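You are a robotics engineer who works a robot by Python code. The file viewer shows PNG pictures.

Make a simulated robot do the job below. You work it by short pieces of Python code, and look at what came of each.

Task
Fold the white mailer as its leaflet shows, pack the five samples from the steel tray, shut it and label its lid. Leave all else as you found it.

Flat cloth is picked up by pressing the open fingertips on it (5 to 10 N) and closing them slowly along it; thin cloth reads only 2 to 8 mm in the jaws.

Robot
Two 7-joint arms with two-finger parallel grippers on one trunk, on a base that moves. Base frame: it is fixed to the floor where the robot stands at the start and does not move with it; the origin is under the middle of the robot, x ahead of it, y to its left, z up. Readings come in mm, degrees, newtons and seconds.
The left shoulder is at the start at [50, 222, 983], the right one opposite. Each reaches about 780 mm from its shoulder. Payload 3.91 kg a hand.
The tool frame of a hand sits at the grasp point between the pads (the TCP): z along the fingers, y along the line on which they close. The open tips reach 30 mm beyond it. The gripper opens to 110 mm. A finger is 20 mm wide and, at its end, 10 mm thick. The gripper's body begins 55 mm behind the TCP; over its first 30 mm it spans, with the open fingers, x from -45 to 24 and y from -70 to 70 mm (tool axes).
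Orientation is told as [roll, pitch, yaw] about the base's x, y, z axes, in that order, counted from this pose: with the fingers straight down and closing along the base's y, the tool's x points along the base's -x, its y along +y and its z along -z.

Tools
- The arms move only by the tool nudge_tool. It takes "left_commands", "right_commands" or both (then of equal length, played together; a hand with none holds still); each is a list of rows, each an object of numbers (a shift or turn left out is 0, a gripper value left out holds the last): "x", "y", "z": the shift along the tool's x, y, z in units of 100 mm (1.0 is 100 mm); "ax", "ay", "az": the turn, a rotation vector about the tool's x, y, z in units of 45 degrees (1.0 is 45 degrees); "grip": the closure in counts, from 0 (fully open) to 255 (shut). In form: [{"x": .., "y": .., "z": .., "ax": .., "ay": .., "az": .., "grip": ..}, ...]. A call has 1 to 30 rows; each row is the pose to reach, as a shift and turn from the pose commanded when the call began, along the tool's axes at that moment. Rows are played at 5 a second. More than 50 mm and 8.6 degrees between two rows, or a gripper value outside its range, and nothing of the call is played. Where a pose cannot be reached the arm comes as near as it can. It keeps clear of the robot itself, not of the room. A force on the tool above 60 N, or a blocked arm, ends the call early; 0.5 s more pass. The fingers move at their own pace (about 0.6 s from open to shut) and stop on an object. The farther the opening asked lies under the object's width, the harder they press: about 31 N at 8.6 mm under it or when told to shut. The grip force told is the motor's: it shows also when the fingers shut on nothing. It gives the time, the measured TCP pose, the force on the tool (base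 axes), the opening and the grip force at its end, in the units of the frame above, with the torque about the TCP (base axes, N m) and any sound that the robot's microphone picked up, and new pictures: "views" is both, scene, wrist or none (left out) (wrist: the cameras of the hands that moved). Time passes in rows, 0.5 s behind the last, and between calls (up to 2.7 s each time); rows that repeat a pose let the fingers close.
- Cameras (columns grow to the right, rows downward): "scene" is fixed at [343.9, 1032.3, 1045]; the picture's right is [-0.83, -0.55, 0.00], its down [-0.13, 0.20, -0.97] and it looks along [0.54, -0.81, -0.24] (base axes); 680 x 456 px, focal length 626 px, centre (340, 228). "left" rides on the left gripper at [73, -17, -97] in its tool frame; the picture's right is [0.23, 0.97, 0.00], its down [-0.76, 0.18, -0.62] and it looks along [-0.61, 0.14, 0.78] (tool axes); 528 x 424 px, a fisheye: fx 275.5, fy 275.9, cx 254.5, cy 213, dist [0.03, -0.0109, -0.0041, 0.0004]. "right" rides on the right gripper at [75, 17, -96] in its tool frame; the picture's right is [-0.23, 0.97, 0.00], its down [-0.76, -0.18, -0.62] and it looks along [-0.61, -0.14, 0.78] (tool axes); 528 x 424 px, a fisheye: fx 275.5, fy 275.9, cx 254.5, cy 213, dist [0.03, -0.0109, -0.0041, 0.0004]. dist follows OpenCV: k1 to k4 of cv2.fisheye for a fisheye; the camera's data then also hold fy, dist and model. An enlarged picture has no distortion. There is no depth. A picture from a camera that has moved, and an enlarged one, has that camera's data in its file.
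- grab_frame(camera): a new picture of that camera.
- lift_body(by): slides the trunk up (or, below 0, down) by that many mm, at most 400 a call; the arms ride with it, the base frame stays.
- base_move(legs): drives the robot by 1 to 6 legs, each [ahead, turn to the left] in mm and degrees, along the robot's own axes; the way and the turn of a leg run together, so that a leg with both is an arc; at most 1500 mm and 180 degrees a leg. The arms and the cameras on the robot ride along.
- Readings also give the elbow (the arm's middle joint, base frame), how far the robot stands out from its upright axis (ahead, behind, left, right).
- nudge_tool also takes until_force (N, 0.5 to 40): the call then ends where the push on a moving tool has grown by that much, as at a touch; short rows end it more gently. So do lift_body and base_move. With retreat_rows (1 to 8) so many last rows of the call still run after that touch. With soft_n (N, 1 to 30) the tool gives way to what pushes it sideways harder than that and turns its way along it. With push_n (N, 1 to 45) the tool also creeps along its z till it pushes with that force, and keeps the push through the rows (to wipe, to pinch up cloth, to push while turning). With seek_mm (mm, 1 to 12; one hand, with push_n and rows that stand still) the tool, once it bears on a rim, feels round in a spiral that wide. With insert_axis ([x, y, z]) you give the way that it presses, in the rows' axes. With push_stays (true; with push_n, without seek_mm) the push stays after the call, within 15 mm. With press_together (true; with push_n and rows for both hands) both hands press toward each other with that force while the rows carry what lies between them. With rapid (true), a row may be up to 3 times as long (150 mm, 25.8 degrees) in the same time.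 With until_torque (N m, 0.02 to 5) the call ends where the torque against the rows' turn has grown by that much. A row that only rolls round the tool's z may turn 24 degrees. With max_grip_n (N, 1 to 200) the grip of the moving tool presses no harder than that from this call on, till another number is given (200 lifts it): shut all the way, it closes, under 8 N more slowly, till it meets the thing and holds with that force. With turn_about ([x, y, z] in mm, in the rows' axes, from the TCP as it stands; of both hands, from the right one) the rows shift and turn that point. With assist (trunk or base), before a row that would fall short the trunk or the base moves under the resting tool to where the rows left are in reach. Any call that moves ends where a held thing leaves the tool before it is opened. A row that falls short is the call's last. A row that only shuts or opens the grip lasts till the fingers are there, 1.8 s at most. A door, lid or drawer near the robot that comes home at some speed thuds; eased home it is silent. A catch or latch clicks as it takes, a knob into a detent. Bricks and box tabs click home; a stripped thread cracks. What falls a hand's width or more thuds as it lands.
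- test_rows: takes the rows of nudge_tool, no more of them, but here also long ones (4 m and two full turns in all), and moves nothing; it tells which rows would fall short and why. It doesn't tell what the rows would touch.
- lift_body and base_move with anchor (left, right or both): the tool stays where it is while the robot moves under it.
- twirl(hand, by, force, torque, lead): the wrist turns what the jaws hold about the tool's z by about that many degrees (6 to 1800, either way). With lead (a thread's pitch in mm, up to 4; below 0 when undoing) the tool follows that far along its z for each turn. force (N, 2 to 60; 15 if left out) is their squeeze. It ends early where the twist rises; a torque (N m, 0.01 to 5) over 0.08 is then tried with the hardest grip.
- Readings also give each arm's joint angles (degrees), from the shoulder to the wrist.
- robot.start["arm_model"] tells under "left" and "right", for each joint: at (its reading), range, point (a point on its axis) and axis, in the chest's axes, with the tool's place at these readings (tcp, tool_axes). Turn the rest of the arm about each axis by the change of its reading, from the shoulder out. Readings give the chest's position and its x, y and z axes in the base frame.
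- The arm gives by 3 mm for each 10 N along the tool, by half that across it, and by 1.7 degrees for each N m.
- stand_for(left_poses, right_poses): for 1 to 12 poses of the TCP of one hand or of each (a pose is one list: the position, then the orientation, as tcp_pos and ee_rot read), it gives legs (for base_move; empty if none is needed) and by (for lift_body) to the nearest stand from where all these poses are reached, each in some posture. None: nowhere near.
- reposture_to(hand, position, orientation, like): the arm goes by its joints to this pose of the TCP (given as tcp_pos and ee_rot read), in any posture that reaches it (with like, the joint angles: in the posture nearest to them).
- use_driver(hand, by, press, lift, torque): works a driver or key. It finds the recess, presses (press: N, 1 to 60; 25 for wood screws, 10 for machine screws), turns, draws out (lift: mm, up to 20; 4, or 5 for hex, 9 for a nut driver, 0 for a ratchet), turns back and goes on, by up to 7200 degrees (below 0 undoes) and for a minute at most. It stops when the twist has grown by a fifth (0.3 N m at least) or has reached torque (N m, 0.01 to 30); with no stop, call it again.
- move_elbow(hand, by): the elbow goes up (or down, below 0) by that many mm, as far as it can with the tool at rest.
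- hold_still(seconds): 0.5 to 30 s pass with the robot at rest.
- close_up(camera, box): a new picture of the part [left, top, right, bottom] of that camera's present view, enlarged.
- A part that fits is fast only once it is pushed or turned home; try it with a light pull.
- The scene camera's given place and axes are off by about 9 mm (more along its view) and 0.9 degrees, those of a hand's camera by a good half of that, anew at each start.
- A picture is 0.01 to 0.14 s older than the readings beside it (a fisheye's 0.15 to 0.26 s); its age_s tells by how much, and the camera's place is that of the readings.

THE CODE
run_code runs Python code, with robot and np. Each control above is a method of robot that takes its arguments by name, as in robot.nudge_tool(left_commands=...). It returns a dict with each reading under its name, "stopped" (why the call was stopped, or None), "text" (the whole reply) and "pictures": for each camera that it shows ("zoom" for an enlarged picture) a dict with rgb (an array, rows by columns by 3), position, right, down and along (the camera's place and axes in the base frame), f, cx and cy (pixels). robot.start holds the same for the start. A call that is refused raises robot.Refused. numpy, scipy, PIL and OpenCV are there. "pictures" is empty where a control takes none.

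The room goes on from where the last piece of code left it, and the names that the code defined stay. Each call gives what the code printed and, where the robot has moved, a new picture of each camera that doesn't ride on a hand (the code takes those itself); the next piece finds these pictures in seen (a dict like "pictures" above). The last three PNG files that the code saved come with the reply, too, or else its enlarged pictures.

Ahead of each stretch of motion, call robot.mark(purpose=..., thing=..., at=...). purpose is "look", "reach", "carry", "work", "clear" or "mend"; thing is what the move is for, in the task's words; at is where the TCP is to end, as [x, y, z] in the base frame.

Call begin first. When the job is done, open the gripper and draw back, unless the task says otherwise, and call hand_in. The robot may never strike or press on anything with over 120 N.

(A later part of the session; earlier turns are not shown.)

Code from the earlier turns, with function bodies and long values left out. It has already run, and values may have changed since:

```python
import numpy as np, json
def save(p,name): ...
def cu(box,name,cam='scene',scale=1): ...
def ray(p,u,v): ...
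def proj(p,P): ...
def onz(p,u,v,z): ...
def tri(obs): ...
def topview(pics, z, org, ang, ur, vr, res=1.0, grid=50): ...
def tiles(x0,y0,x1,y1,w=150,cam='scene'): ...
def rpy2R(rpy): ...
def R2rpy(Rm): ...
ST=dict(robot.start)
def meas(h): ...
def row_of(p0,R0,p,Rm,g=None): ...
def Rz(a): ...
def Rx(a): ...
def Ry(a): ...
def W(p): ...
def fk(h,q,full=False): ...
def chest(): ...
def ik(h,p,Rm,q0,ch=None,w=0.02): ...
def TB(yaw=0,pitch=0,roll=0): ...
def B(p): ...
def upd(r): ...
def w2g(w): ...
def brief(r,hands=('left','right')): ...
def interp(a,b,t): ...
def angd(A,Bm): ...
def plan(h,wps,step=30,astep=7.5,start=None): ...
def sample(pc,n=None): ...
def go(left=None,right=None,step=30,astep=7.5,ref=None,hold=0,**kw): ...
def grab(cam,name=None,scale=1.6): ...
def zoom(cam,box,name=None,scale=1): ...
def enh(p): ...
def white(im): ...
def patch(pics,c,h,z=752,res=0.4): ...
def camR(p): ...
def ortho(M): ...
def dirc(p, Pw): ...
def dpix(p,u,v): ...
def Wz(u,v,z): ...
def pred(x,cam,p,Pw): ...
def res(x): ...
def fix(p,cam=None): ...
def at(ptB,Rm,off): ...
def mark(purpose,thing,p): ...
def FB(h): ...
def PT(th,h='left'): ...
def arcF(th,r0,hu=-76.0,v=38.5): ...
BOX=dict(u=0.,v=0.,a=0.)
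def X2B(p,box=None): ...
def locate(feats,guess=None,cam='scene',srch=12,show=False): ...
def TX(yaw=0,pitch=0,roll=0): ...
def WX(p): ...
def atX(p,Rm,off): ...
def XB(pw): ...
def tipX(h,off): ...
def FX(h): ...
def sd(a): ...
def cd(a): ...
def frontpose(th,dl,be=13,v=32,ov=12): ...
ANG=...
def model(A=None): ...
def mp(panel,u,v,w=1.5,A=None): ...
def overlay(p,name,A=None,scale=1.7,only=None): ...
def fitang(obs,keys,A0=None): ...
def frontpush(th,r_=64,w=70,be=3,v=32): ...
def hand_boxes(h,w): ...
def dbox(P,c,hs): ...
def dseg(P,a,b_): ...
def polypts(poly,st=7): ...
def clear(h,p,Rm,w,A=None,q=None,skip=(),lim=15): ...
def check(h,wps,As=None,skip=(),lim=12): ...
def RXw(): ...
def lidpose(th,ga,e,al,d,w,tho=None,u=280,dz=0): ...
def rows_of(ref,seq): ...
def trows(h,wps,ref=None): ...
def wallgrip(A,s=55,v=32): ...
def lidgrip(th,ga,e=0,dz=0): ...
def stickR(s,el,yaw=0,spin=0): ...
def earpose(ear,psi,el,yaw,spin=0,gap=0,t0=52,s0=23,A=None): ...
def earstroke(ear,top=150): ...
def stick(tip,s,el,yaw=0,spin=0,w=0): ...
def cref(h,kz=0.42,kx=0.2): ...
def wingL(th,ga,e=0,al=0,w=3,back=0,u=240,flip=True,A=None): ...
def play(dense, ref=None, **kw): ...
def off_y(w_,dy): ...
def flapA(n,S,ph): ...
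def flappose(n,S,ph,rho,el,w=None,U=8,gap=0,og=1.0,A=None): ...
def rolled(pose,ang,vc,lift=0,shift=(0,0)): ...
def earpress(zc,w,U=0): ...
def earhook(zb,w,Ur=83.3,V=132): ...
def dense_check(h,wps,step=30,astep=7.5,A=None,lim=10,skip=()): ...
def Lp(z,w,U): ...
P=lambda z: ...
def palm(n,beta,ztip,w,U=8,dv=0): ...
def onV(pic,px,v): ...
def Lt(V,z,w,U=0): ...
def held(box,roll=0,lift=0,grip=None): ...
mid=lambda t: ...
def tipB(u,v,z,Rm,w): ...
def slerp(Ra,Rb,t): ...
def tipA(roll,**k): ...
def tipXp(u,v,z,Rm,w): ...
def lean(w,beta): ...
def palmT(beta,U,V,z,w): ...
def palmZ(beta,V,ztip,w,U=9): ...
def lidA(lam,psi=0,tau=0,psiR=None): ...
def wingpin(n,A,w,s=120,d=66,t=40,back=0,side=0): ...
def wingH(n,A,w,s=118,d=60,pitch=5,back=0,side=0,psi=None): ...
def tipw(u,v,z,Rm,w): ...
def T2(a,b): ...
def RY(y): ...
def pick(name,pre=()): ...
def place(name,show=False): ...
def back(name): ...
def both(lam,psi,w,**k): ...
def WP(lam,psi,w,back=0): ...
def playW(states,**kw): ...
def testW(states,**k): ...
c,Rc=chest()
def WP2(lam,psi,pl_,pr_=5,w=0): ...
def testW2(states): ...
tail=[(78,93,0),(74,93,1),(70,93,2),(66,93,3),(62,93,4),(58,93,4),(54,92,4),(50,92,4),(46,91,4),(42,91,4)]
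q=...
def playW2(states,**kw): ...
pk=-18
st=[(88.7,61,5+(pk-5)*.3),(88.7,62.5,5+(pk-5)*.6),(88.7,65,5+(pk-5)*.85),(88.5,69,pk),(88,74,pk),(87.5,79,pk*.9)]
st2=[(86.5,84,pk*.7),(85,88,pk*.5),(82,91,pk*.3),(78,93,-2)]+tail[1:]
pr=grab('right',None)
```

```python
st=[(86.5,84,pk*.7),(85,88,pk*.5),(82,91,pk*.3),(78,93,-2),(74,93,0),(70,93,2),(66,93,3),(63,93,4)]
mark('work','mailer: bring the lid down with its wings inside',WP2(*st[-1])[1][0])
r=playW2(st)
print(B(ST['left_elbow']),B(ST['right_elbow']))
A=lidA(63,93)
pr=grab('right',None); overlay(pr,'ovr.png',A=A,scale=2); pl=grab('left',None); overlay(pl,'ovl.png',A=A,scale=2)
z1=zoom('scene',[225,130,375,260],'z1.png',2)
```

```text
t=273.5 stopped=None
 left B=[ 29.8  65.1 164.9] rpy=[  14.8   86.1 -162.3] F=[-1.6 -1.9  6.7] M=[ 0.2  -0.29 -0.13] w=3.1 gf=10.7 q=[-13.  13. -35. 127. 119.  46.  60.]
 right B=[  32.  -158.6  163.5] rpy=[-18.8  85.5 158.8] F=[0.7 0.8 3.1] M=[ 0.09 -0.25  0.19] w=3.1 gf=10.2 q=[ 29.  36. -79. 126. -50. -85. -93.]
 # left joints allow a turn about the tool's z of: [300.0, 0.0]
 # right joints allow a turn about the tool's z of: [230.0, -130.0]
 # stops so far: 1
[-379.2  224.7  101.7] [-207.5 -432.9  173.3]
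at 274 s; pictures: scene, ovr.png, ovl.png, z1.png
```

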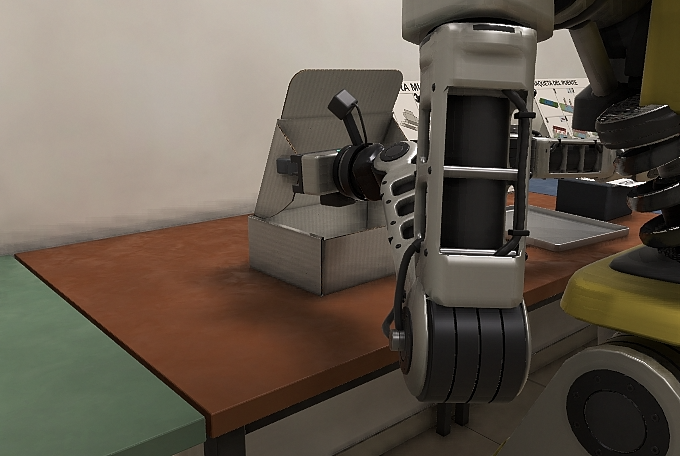

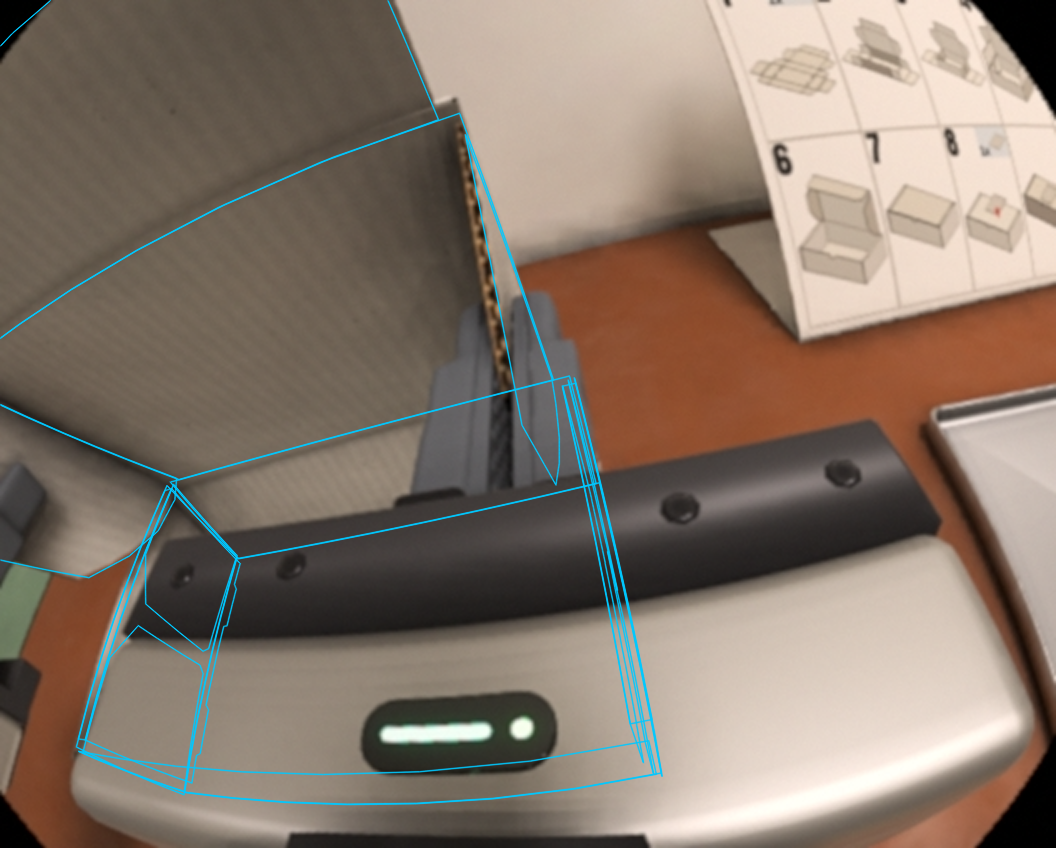

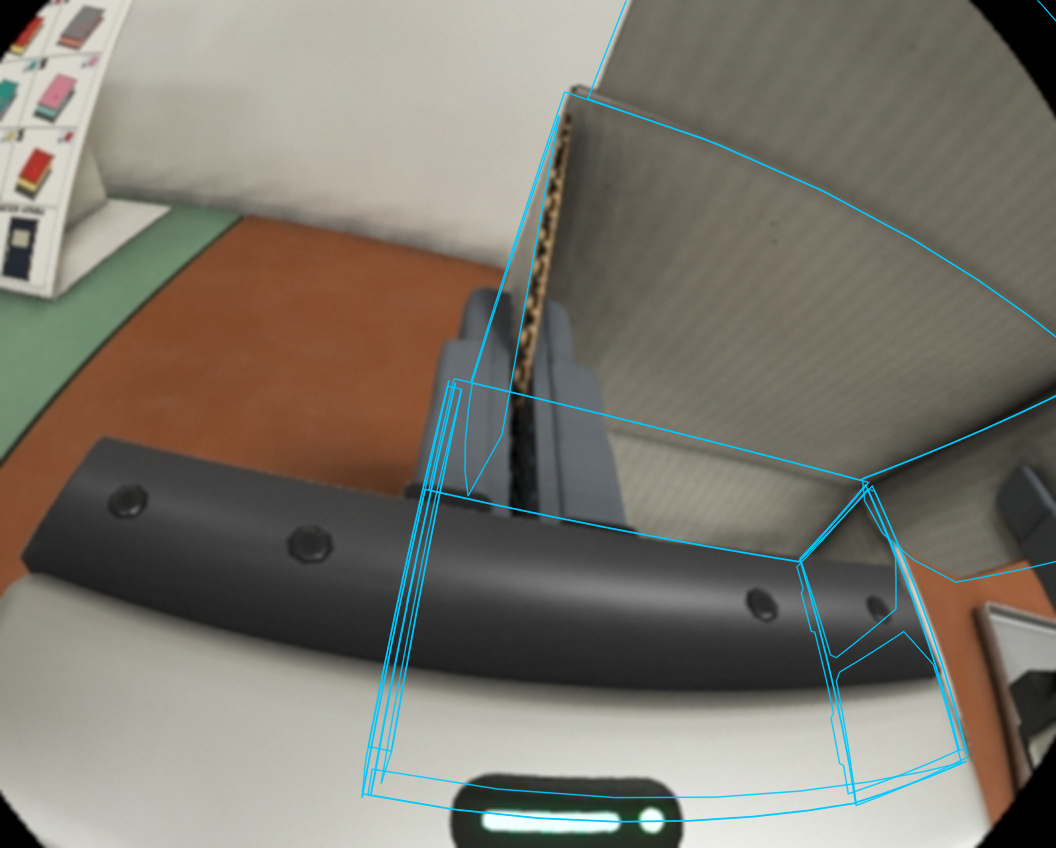

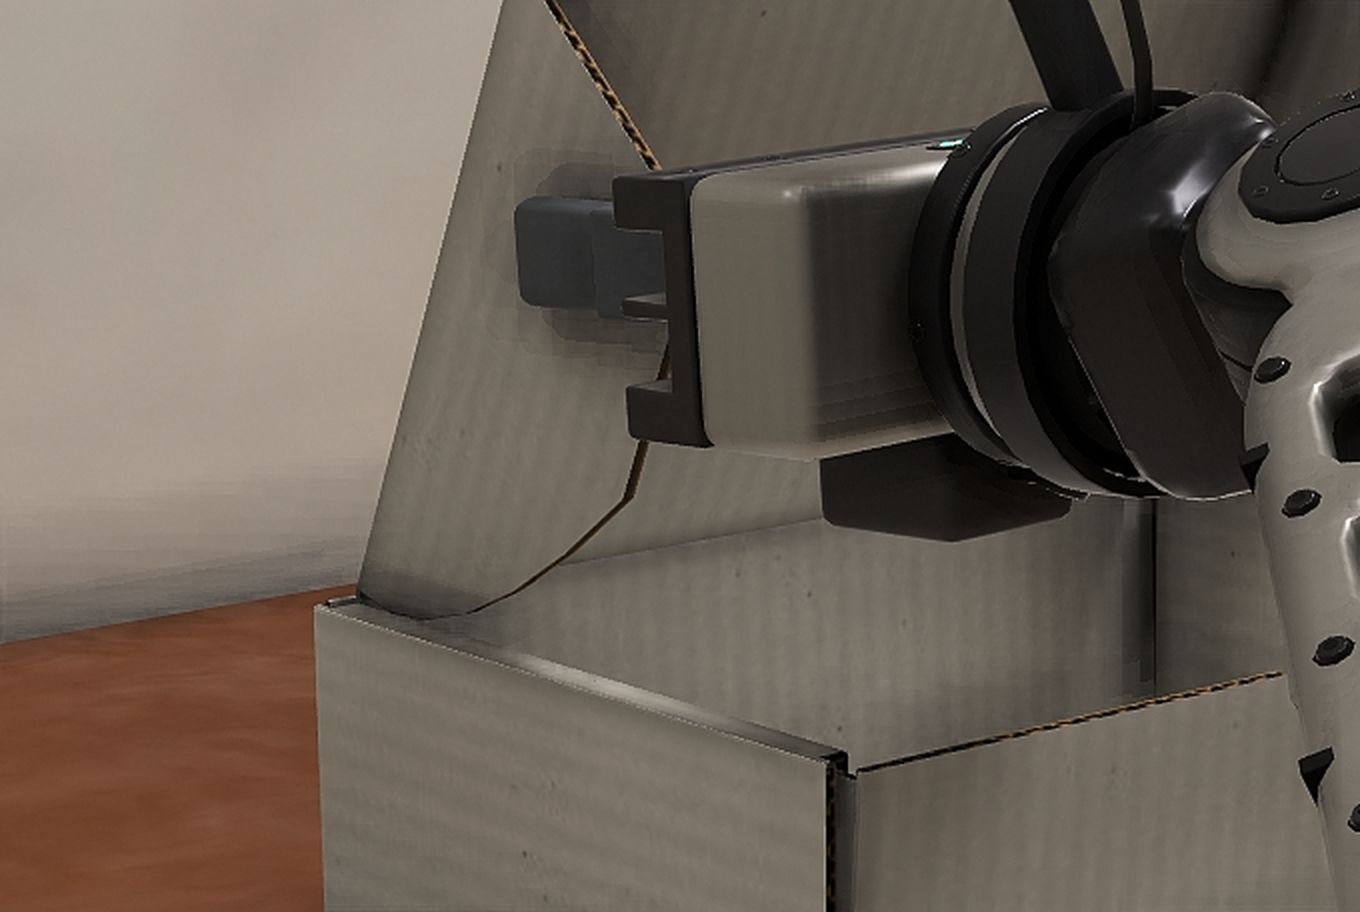

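```python
st=[(60,93,4),(57,93,4),(54,92.5,4),(51,92.5,4)]
r=playW2(st,ref={'left':WP2(63,93,4)[0][:2],'right':WP2(63,93,4)[1][:2]})
print(B(ST['left_elbow']),B(ST['right_elbow']))
A=lidA(51,92.5)
pr=grab('right',None); overlay(pr,'ovr.png',A=A,scale=2); pl=grab('left',None); overlay(pl,'ovl.png',A=A,scale=2)
z1=zoom('scene',[225,150,375,280],'z1.png',2)
```

```text
t=274.8 stopped=None
 left B=[ 13.6  65.7 143.4] rpy=[  15.6   85.7 -162.4] F=[-1.5 -2.2  4.7] M=[ 0.16 -0.32 -0.13] w=3.1 gf=10.4 q=[-16.  16. -36. 126. 113.  45.  67.]
 right B=[  16.9 -159.4  142.4] rpy=[-21.7  85.2 156.6] F=[-0.7  0.8  2.7] M=[ 0.07 -0.29  0.22] w=2.8 gf=10.1 q=[ 27.  37. -82. 124. -54. -84. -90.]
 # left joints allow a turn about the tool's z of: [300.0, 0.0]
 # right joints allow a turn about the tool's z of: [260.0, -120.0]
 # stops so far: 1
[-394.5  239.6  107.8] [-218.9 -435.1  166.3]
at 275 s; pictures: scene, ovr.png, ovl.png, z1.png
```

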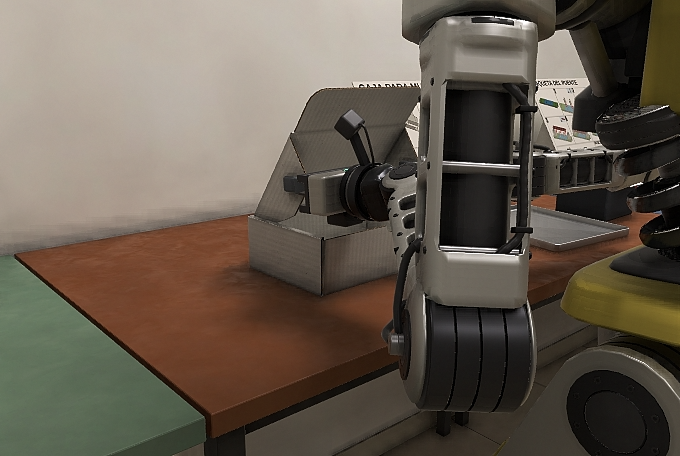

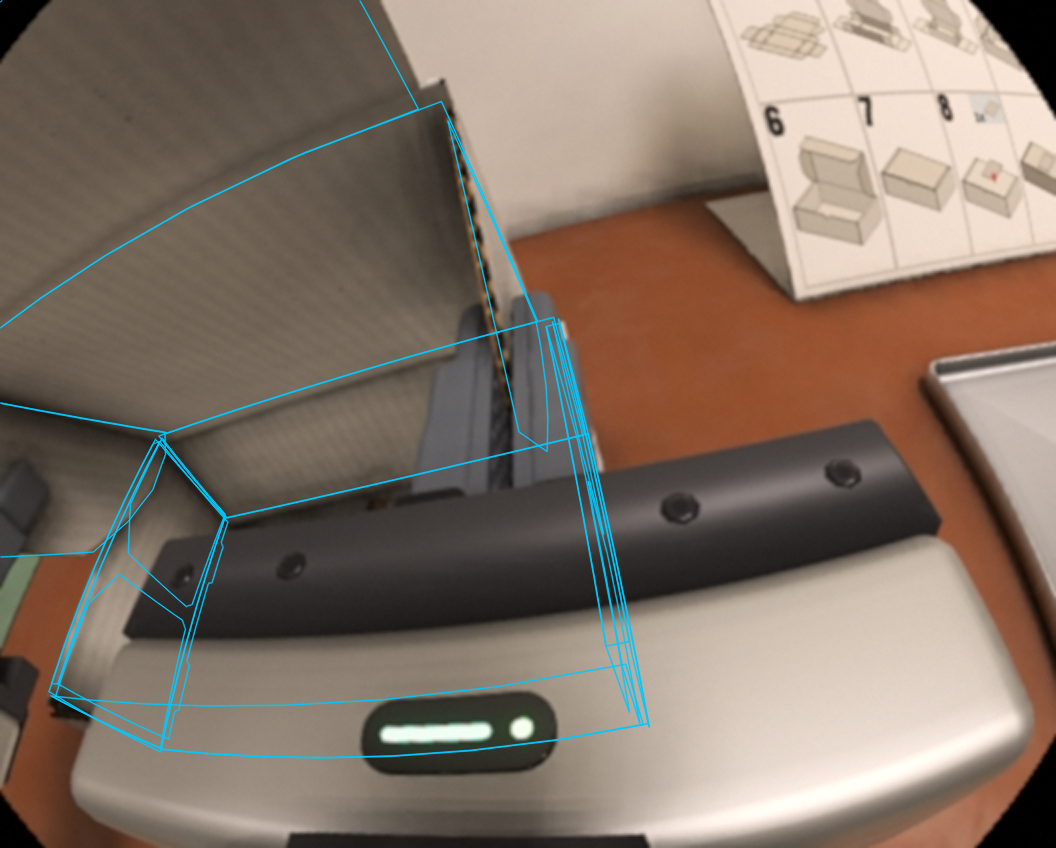

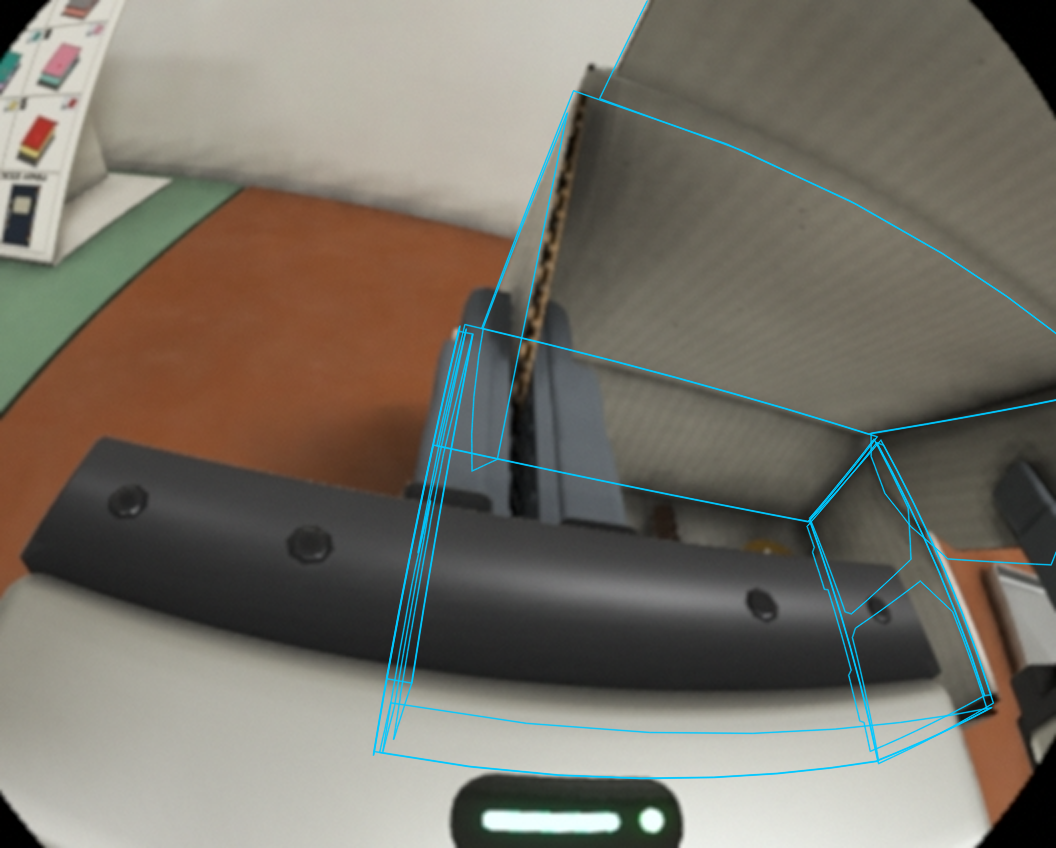

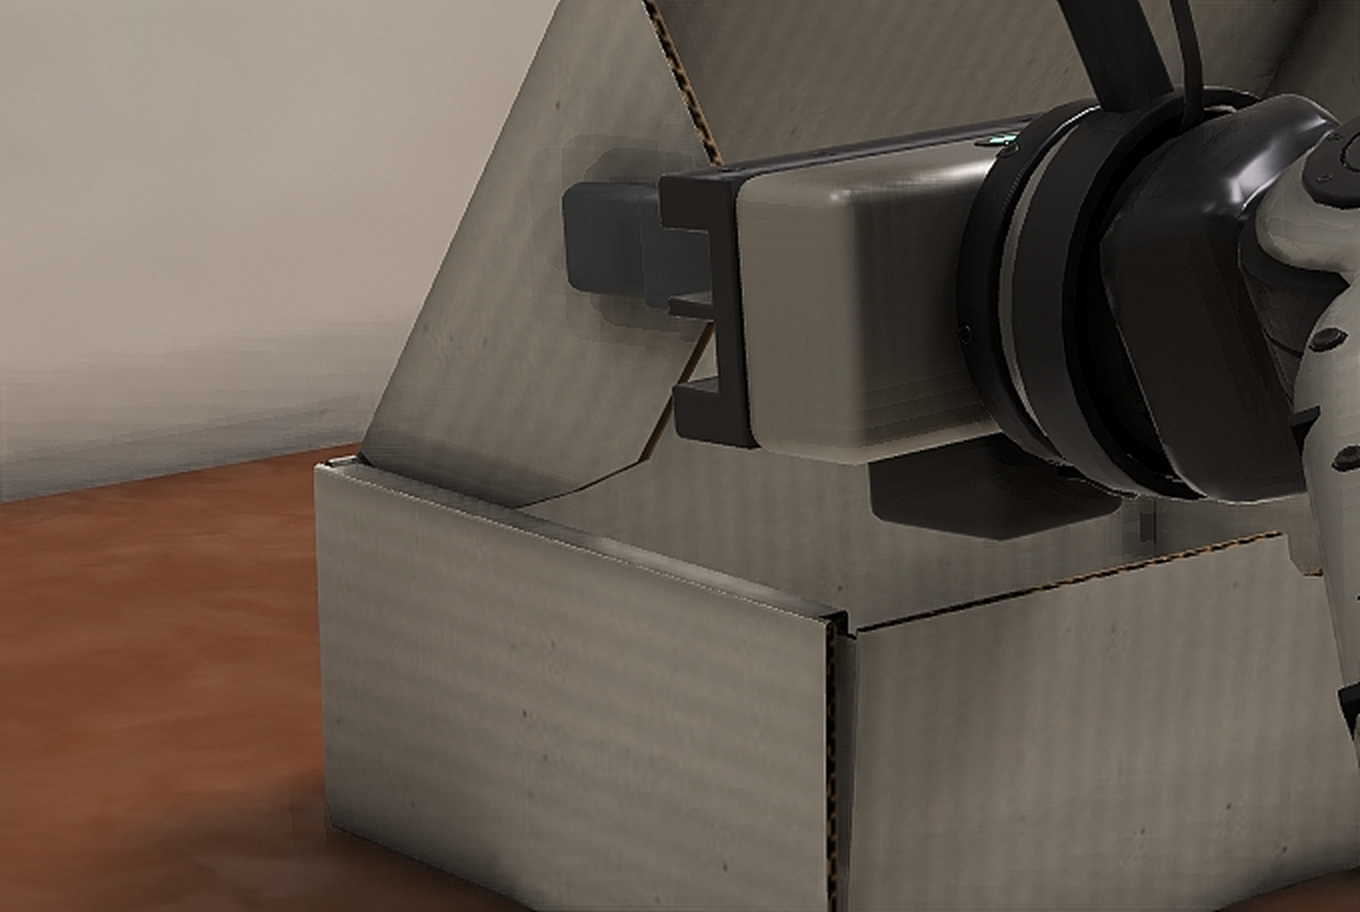

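```python
pr['scale']=2; pl['scale']=2
ANG.update(lidA(54,92))
z2=zoom('scene',[235,190,405,305],'z2.png',2)
fitang([(z1,(316,466),'SL',83.3,203.6,0),(z1,(826,622),'SL',-83.3,203.6,0),(z1,(328,825),'SL',83.3,125.6,0),(pr,(57,712),'SL',-83.3,203.6),(pl,(996,700),'SR',-83.3,-203.6)],['u','v','a'])
fitang([(z1,(645,460),'WL',231,184),(pr,(441,82),'Lid',321,-115.5),(pl,(592,67),'Lid',321,115.5),(pr,(300,403),'Bk',160.2,-5,3),(pl,(720,392),'Bk',160.2,5,3)][:3],['Lid'])
print(180-ANG['Bk']-ANG['Lid'])
overlay(pl,'ovl.png',scale=2); overlay(z2,'ov.png',scale=2)
for h,n in (('left','L'),('right','R')):
    T=model()[1]['W'+n]; x=tipX(h,[0,0,10]); l=np.linalg.inv(T)@np.r_[x,1]; print(h,x.round(1),'s,d,w',l[0]-160.2,abs(l[1])-115,l[2])
```

```text
{'u': 52.1, 'v': -48.8, 'a': 1.7} res [ -0.5   3.6   3.7   4.1  -0.9  -3.7  -6.4 -10.    1.4   1.2]
{'Lid': 38.7} res [ 4.4  0.4  6.7 -7.7  1.6  4.4]
53.814300955231204
left [-25.2 115.6 142.7] s,d,w 116.17161095152966 51.96471095934143 -0.8899308310575016
right [ -28.5 -110.2  141.6] s,d,w 117.30389775913739 55.487256465176074 4.413218829313363
at 275 s; pictures: z2.png, ovl.png, ov.png
```

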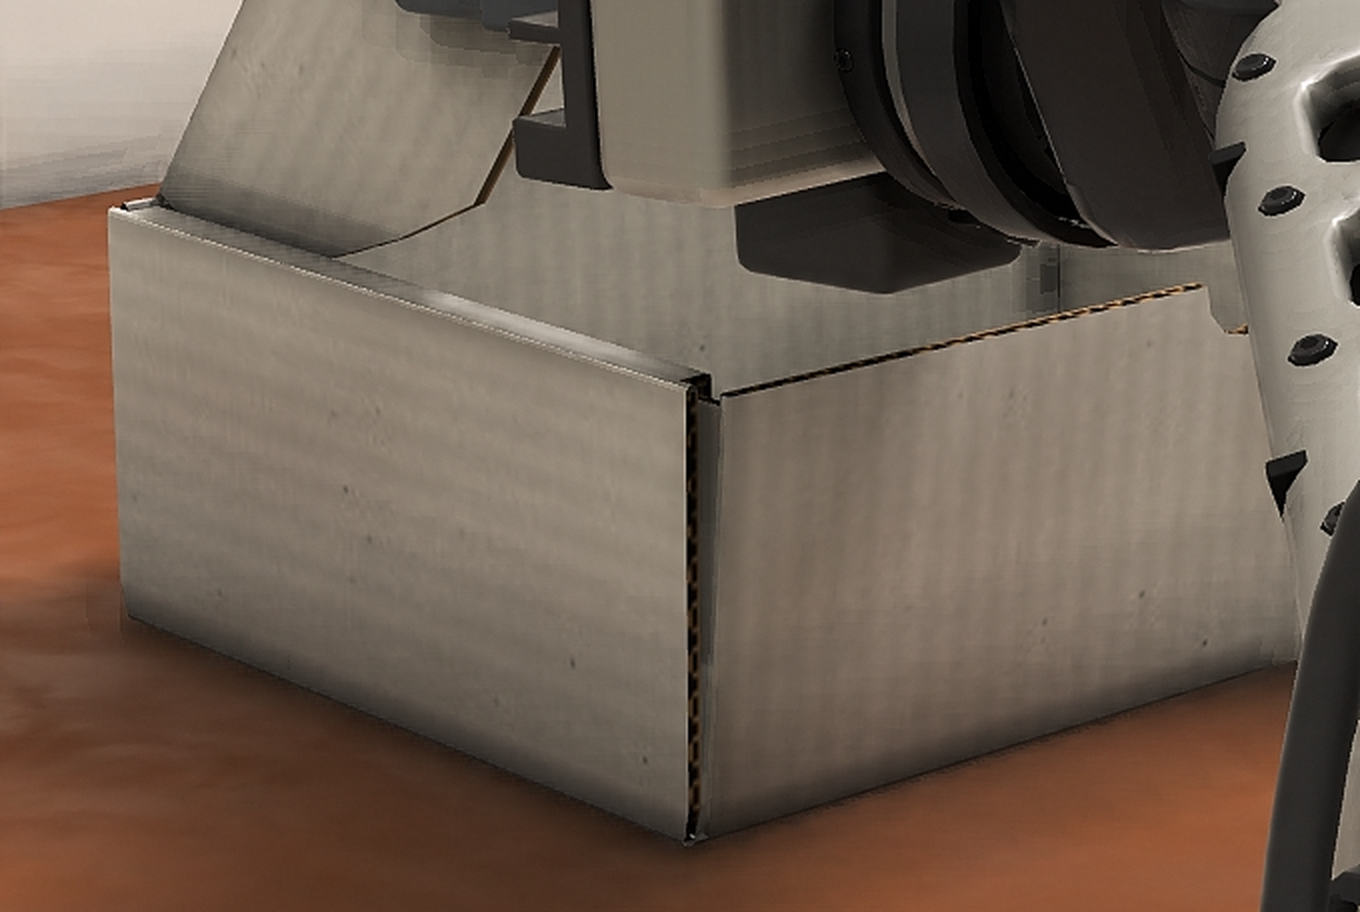

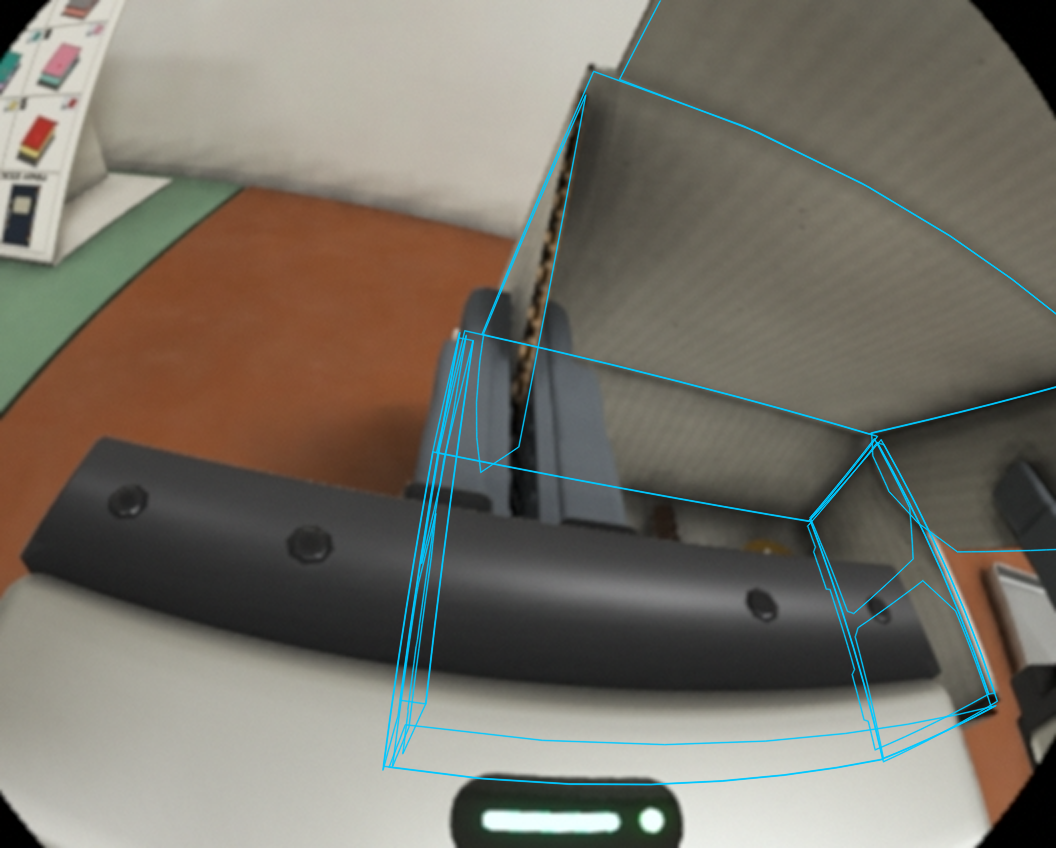

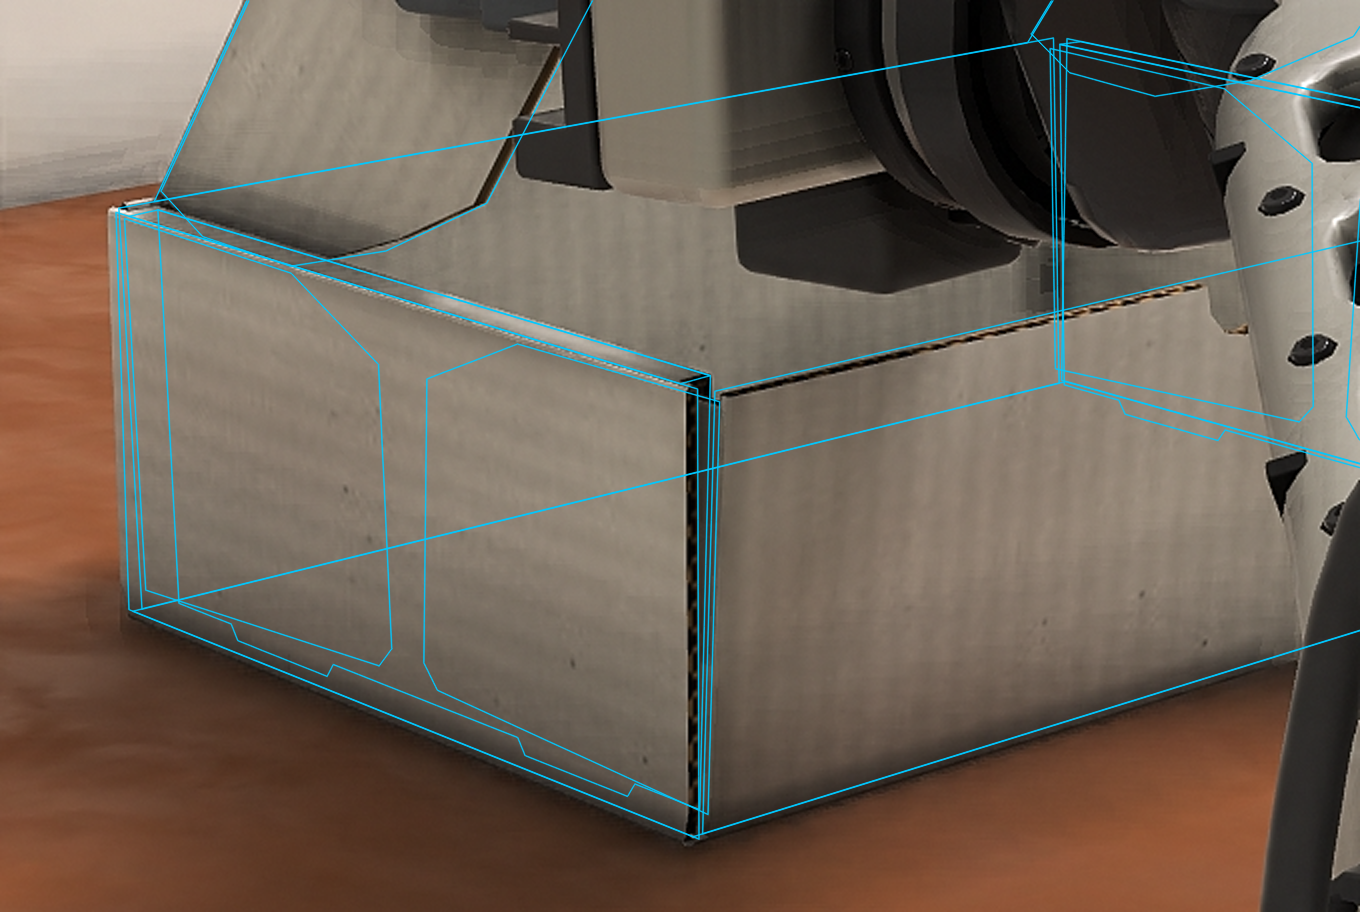

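```python
BOX.update(u=51.8,v=-47.4,a=0.9)
def WP3(lam,psi,w=0,pitch=4):
    A=lidA(lam,psi); return wingH('L',A,w,s=116.5,d=53,back=10,pitch=pitch),wingH('R',A,w,s=117,d=54,back=10,pitch=pitch)
a0,b0=WP3(53.8,92); print(XB(a0[0])-XB(meas('left')[0]),XB(b0[0])-XB(meas('right')[0]))
seq=[WP3(l,92) for l in (50,47,44,42)]
mark('work','mailer: bring the lid down with its wings inside',seq[-1][1][0])
r=play({'left':[(a[0],a[1],w2g(0)) for a,b in seq],'right':[(b[0],b[1],w2g(0)) for a,b in seq]},ref={'left':cref('left'),'right':cref('right')})
print(B(ST['left_elbow']),B(ST['right_elbow']))
ANG.update(lidA(43,92))
pr=grab('right',None); overlay(pr,'ovr.png',scale=2); pl=grab('left',None); overlay(pl,'ovl.png',scale=2)
z1=zoom('scene',[215,85,440,305],'z1.png',2)
```

```text
[ 0.3 -0.8 -0.3] [-0.6 -1.4  0.5]
t=276.2 stopped=None
 left B=[  4.  65. 120.] rpy=[  21.3   85.7 -156.1] F=[-1.  -1.2  3.1] M=[ 0.14 -0.27 -0.05] w=3.1 gf=10.1 q=[-16.  19. -40. 122. 107.  48.  77.]
 right B=[   4.5 -161.3  117.2] rpy=[-16.9  85.7 162.8] F=[-0.6 -0.1  2.2] M=[ 0.08 -0.23  0.19] w=2.9 gf=10.5 q=[ 24.  38. -84. 122. -58. -83. -86.]
 # left joints allow a turn about the tool's z of: [300.0, 0.0]
 # right joints allow a turn about the tool's z of: [270.0, -120.0]
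 # stops so far: 1
[-394.7  254.5  111.5] [-231.7 -442.5  165.4]
at 276 s; pictures: scene, ovr.png, ovl.png, z1.png
```

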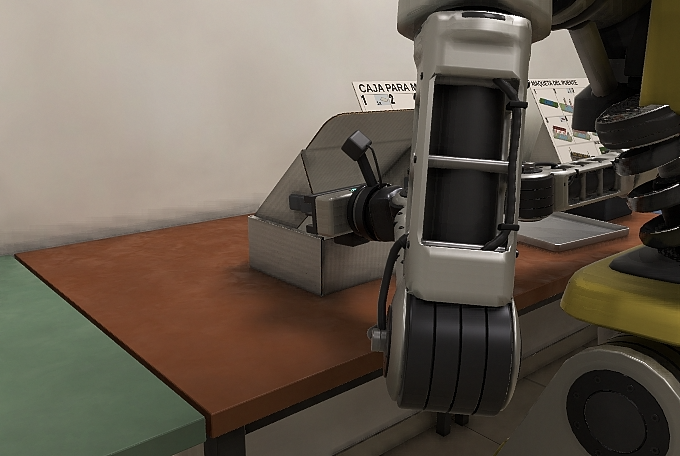

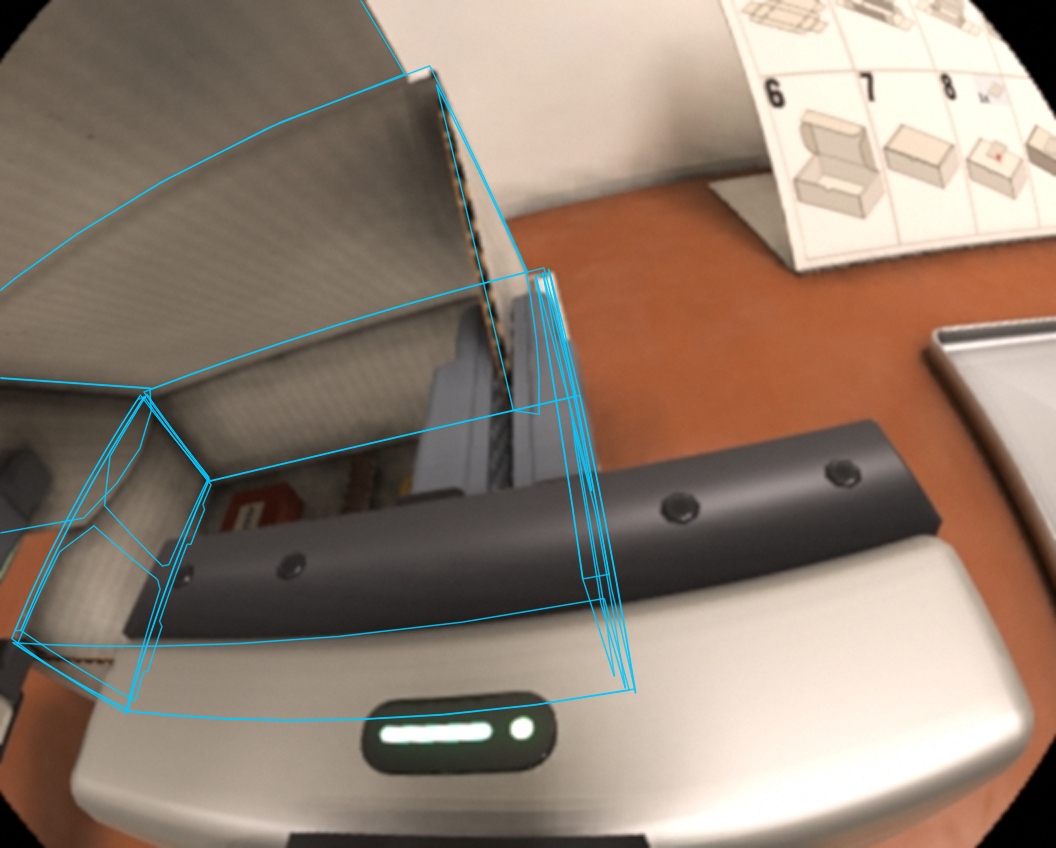

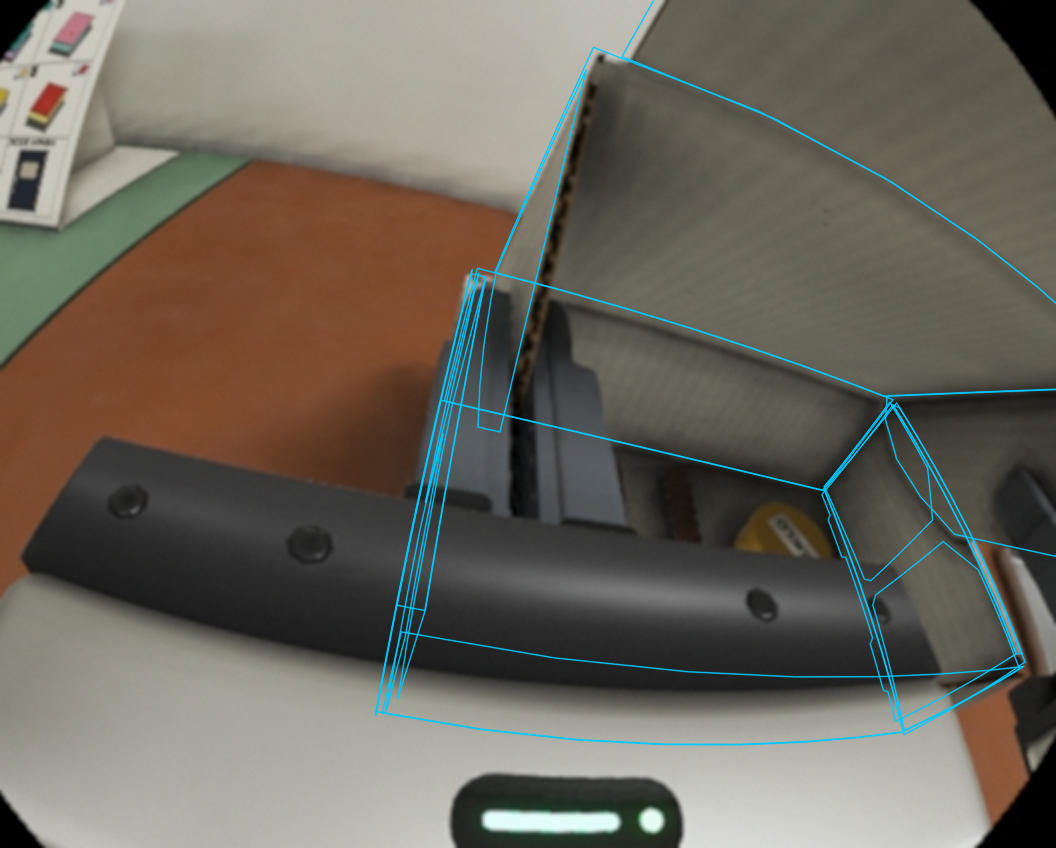

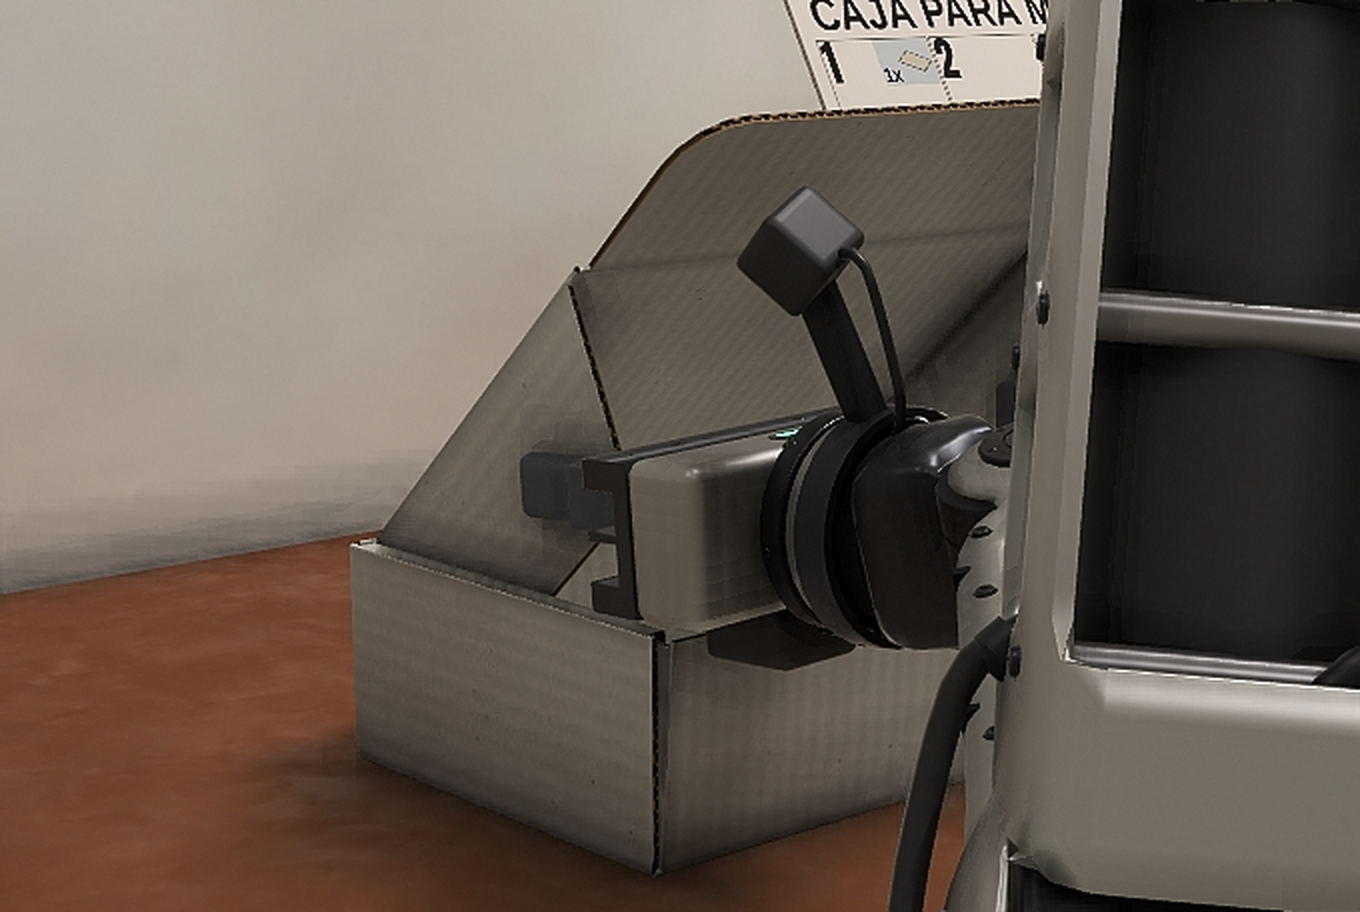

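```python
pr['scale']=2; pl['scale']=2
fitang([(z1,(578,269),'Lid',321,115.5),(pr,(435,70),'Lid',321,-115.5),(pl,(601,57),'Lid',321,115.5),(z1,(352,546),'SL',83.3,203.6,0),(z1,(655,872),'SL',-83.3,125.6),(z1,(357,755),'SL',83.3,125.6,0),(pr,(552,275),'SR',83.3,-203.6),(pl,(468,278),'SL',83.3,203.6)],['u','v','a','Lid'])
fitang([(z1,(745,119),'Tk',394.3,90)],['Tk'])
lam0=180-ANG['Bk']-ANG['Lid']; print(lam0)
def tuckpin(lam,tau,w,back=0,c=46,side=0,A=None):
    a=lidA(lam,92,tau); a.update(A or {}); T=model(a)[1]['Tk']; z=np.array([0,1.,0]); x=-T[:3,0]
    p=(T@[321+c,-126-back,1.5+side,1])[:3]
    return (WX(p),RXw()@np.stack([x,np.cross(z,x),z],1),w)
pR,RR=meas('right'); t0=tipX('right',[0,0,30]); print(t0)
def Rfw(yaw,roll,pitch=0): # pointing along +U turned by yaw, camera up, then rolled about its axis
    base=np.array([[0,0,1.],[0,-1,0],[1,0,0]])
    return RXw()@Rz(yaw)@Ry(pitch)@base@Rz(roll)
g=tuckpin(lam0,0,26,back=24); print(angd(Rfw(0,0,4),RR),[round(angd(Rfw(90,a),g[1])) for a in (-132,132)])
sg=1 if angd(Rfw(90,132),g[1])<angd(Rfw(90,-132),g[1]) else -1
Rw=[tipXp(*(t0+[-2,0,0]),RR,14)+(2,),tipXp(*(t0+[-28,-1,2]),RR,14)+(22,),tipXp(*(t0+[-54,-4,5]),Rfw(6,0,4),14),tipXp(-80,-148,135,Rfw(35,sg*10,3),18),tipXp(-82,-160,180,Rfw(72,sg*55),22),tipXp(-72,-145,212,Rfw(88,sg*112),26),g]
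dense_check('right',Rw,step=30,astep=8.2,lim=12)
full=Rw+[tuckpin(lam0,a,0) for a in (0,30,60,85)]+[tuckpin(36,104,0),tuckpin(27,104,0),tuckpin(21,104,0)]
print(trows('right',full))
```

```text
{'u': 49.9, 'v': -48.3, 'a': 1.1, 'Lid': 49.9} res [-0.2  3.3 -0.1 -0.5 -2.  -2.   0.7  1.2  2.4  3.7  2.5  0.2 -1.9 -5.   4.8 -5.9]
{'Tk': -1.3} res [ 5. -3.]
42.55627390597053
[ -17.7 -112.8  115. ]
1.93120380452609 [95, 1]
0 [ -50. -112.  117.] w14 [ 24.  38. -84. 122. -59. -83. -85.] e0 {'f+:WR': 5, 'f-:WR': 6}
1 [ -70. -113.  119.] w14 [ 22.  39. -86. 124. -62. -85. -86.] e0 {'f+:WR': 6, 'f-:WR': 5}
2 [ -96. -119.  122.] w14 [ 21.  45. -90. 129. -65. -81. -84.] e0 {'f-:WR': 9}
3 [-102. -130.  125.] w15 [ 23.  53. -91. 132. -67. -72. -77.] e0 {}
4 [-103. -142.  129.] w16 [ 25.  61. -92. 133. -70. -62. -67.] e0 {}
5 [-104. -154.  133.] w17 [ 28.  69. -93. 132. -77. -52. -55.] e0 {}
6 [-104. -165.  137.] w18 [ 31.  74. -93. 130. -88. -44. -38.] e0 {}
7 [-103. -169.  143.] w19 [ 34.  78. -93. 130. -94. -37. -23.] e0 {}
8 [-101. -172.  149.] w19 [  37.   80.  -93.  129. -104.  -32.   -5.] e0 {}
9 [ -99. -175.  155.] w20 [  42.   82.  -94.  127. -118.  -29.   18.] e0 {}
10 [ -97. -179.  161.] w20 [  48.   82.  -97.  125. -134.  -30.   41.] e0 {}
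11 [ -95. -182.  167.] w21 [  53.   82.  -99.  122. -147.  -33.   62.] e0 {}
12 [ -93. -185.  174.] w21 [  57.   81. -101.  118. -155.  -38.   78.] e0 {}
13 [ -91. -188.  180.] w22 [  60.   80. -102.  114. -161.  -45.   90.] e0 {}
14 [ -89. -187.  184.] w23 [  63.   79. -104.  114. -164.  -45.  102.] e0 {}
15 [ -86. -185.  188.] w23 [  74.   78. -114.  113. -164.  -46.  111.] e0 {}
16 [ -84. -183.  193.] w24 [  82.   77. -121.  112. -164.  -48.  120.] e0 {}
17 [ -82. -181.  197.] w24 [  87.   75. -126.  111. -164.  -50.  129.] e0 {}
18 [ -79. -179.  201.] w25 [  90.   73. -129.  109. -164.  -52.  138.] e0 {}
19 [ -77. -178.  206.] w25 [  92.   71. -130.  108. -164.  -55.  146.] e0 {}
20 [ -74. -176.  210.] w26 [  94.   69. -131.  106. -163.  -57.  154.] e0 {}
21 [ -72. -169.  214.] w26 [  95.   67. -133.  106. -162.  -58.  162.] e0 {}
22 [ -69. -160.  217.] w26 [  96.   65. -134.  106. -160.  -57.  169.] e0 {}
23 [ -67. -150.  219.] w26 [ 102.   60. -142.  106. -154.  -59.  172.] e0 {}
every row is in reach
at 276 s; pictures: scene
```

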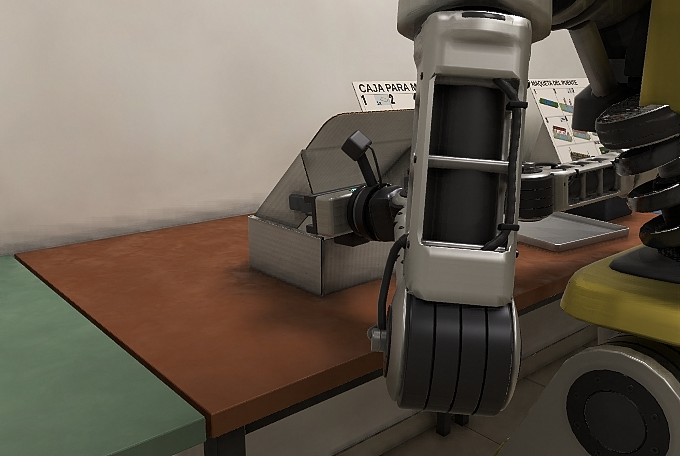

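```python
def mk(pk):
    return [tipXp(*(t0+[-2,0,0]),RR,14)+(2,),tipXp(*(t0+[-28,-1,2]),RR,14)+(22,),tipXp(*(t0+[-54,-4,5]),Rfw(6,0,4),14),tipXp(-76,-148,128,Rfw(35,sg*8,4+(pk-4)*.7),18),tipXp(-76,-160,150,Rfw(58,sg*30,pk),20),tipXp(-76,-160,185,Rfw(78,sg*70,pk*.6),22),tipXp(-72,-145,212,Rfw(88,sg*112,pk*.15),26),g]
for pk in (10,16,22,28):
    Rw=mk(pk); d=sample(plan('right',Rw,30,8.2)); q=np.array(ST['right_joint angles'],float); out=[]
    for p,Rm,_ in d:
        q,e=ik('right',p,Rm,q); out.append(q[4:].round().astype(int).tolist())
    print(pk,len(d),out[5:16],q.round())
    print(robot.test_rows(right_commands=rows_of(meas('right'),[x[:2] for x in d]))['text'][:150])
```

```text
10 24 [[-70, -50, -61], [-79, -39, -46], [-87, -30, -30], [-104, -24, -5], [-127, -23, 26], [-147, -25, 53], [-158, -27, 73], [-164, -31, 88], [-164, -36, 96], [-164, -41, 105], [-164, -46, 113]] [ 103.   60. -143.  106. -153.  -59.  171.]
every row is in reach
16 23 [[-64, -47, -64], [-69, -34, -52], [-77, -23, -36], [-101, -15, -3], [-142, -15, 46], [-163, -19, 76], [-164, -24, 86], [-164, -30, 96], [-164, -36, 104], [-163, -42, 111], [-163, -46, 120]] [ 106.   58. -147.  106. -150.  -60.  169.]
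every row is in reach
22 23 [[-57, -48, -71], [-57, -34, -64], [-56, -21, -55], [-67, -9, -35], [-33, 7, -63], [-32, 16, -55], [-31, 23, -48], [-29, 29, -42], [-27, 36, -36], [-25, 42, -30], [-25, 46, -22]] [ 32.  65. -53. 106. -18.  56.  30.]
every row is in reach
28 23 [[-50, -50, -77], [-45, -35, -74], [-36, -22, -74], [-17, -10, -82], [-85, 6, -7], [-50, 14, -33], [-38, 20, -37], [-30, 26, -37], [-24, 33, -36], [-19, 38, -33], [-17, 42, -27]] [ 59.  69. -86. 106.  -2.  54.  16.]
every row is in reach
at 276 s; pictures: scene
```

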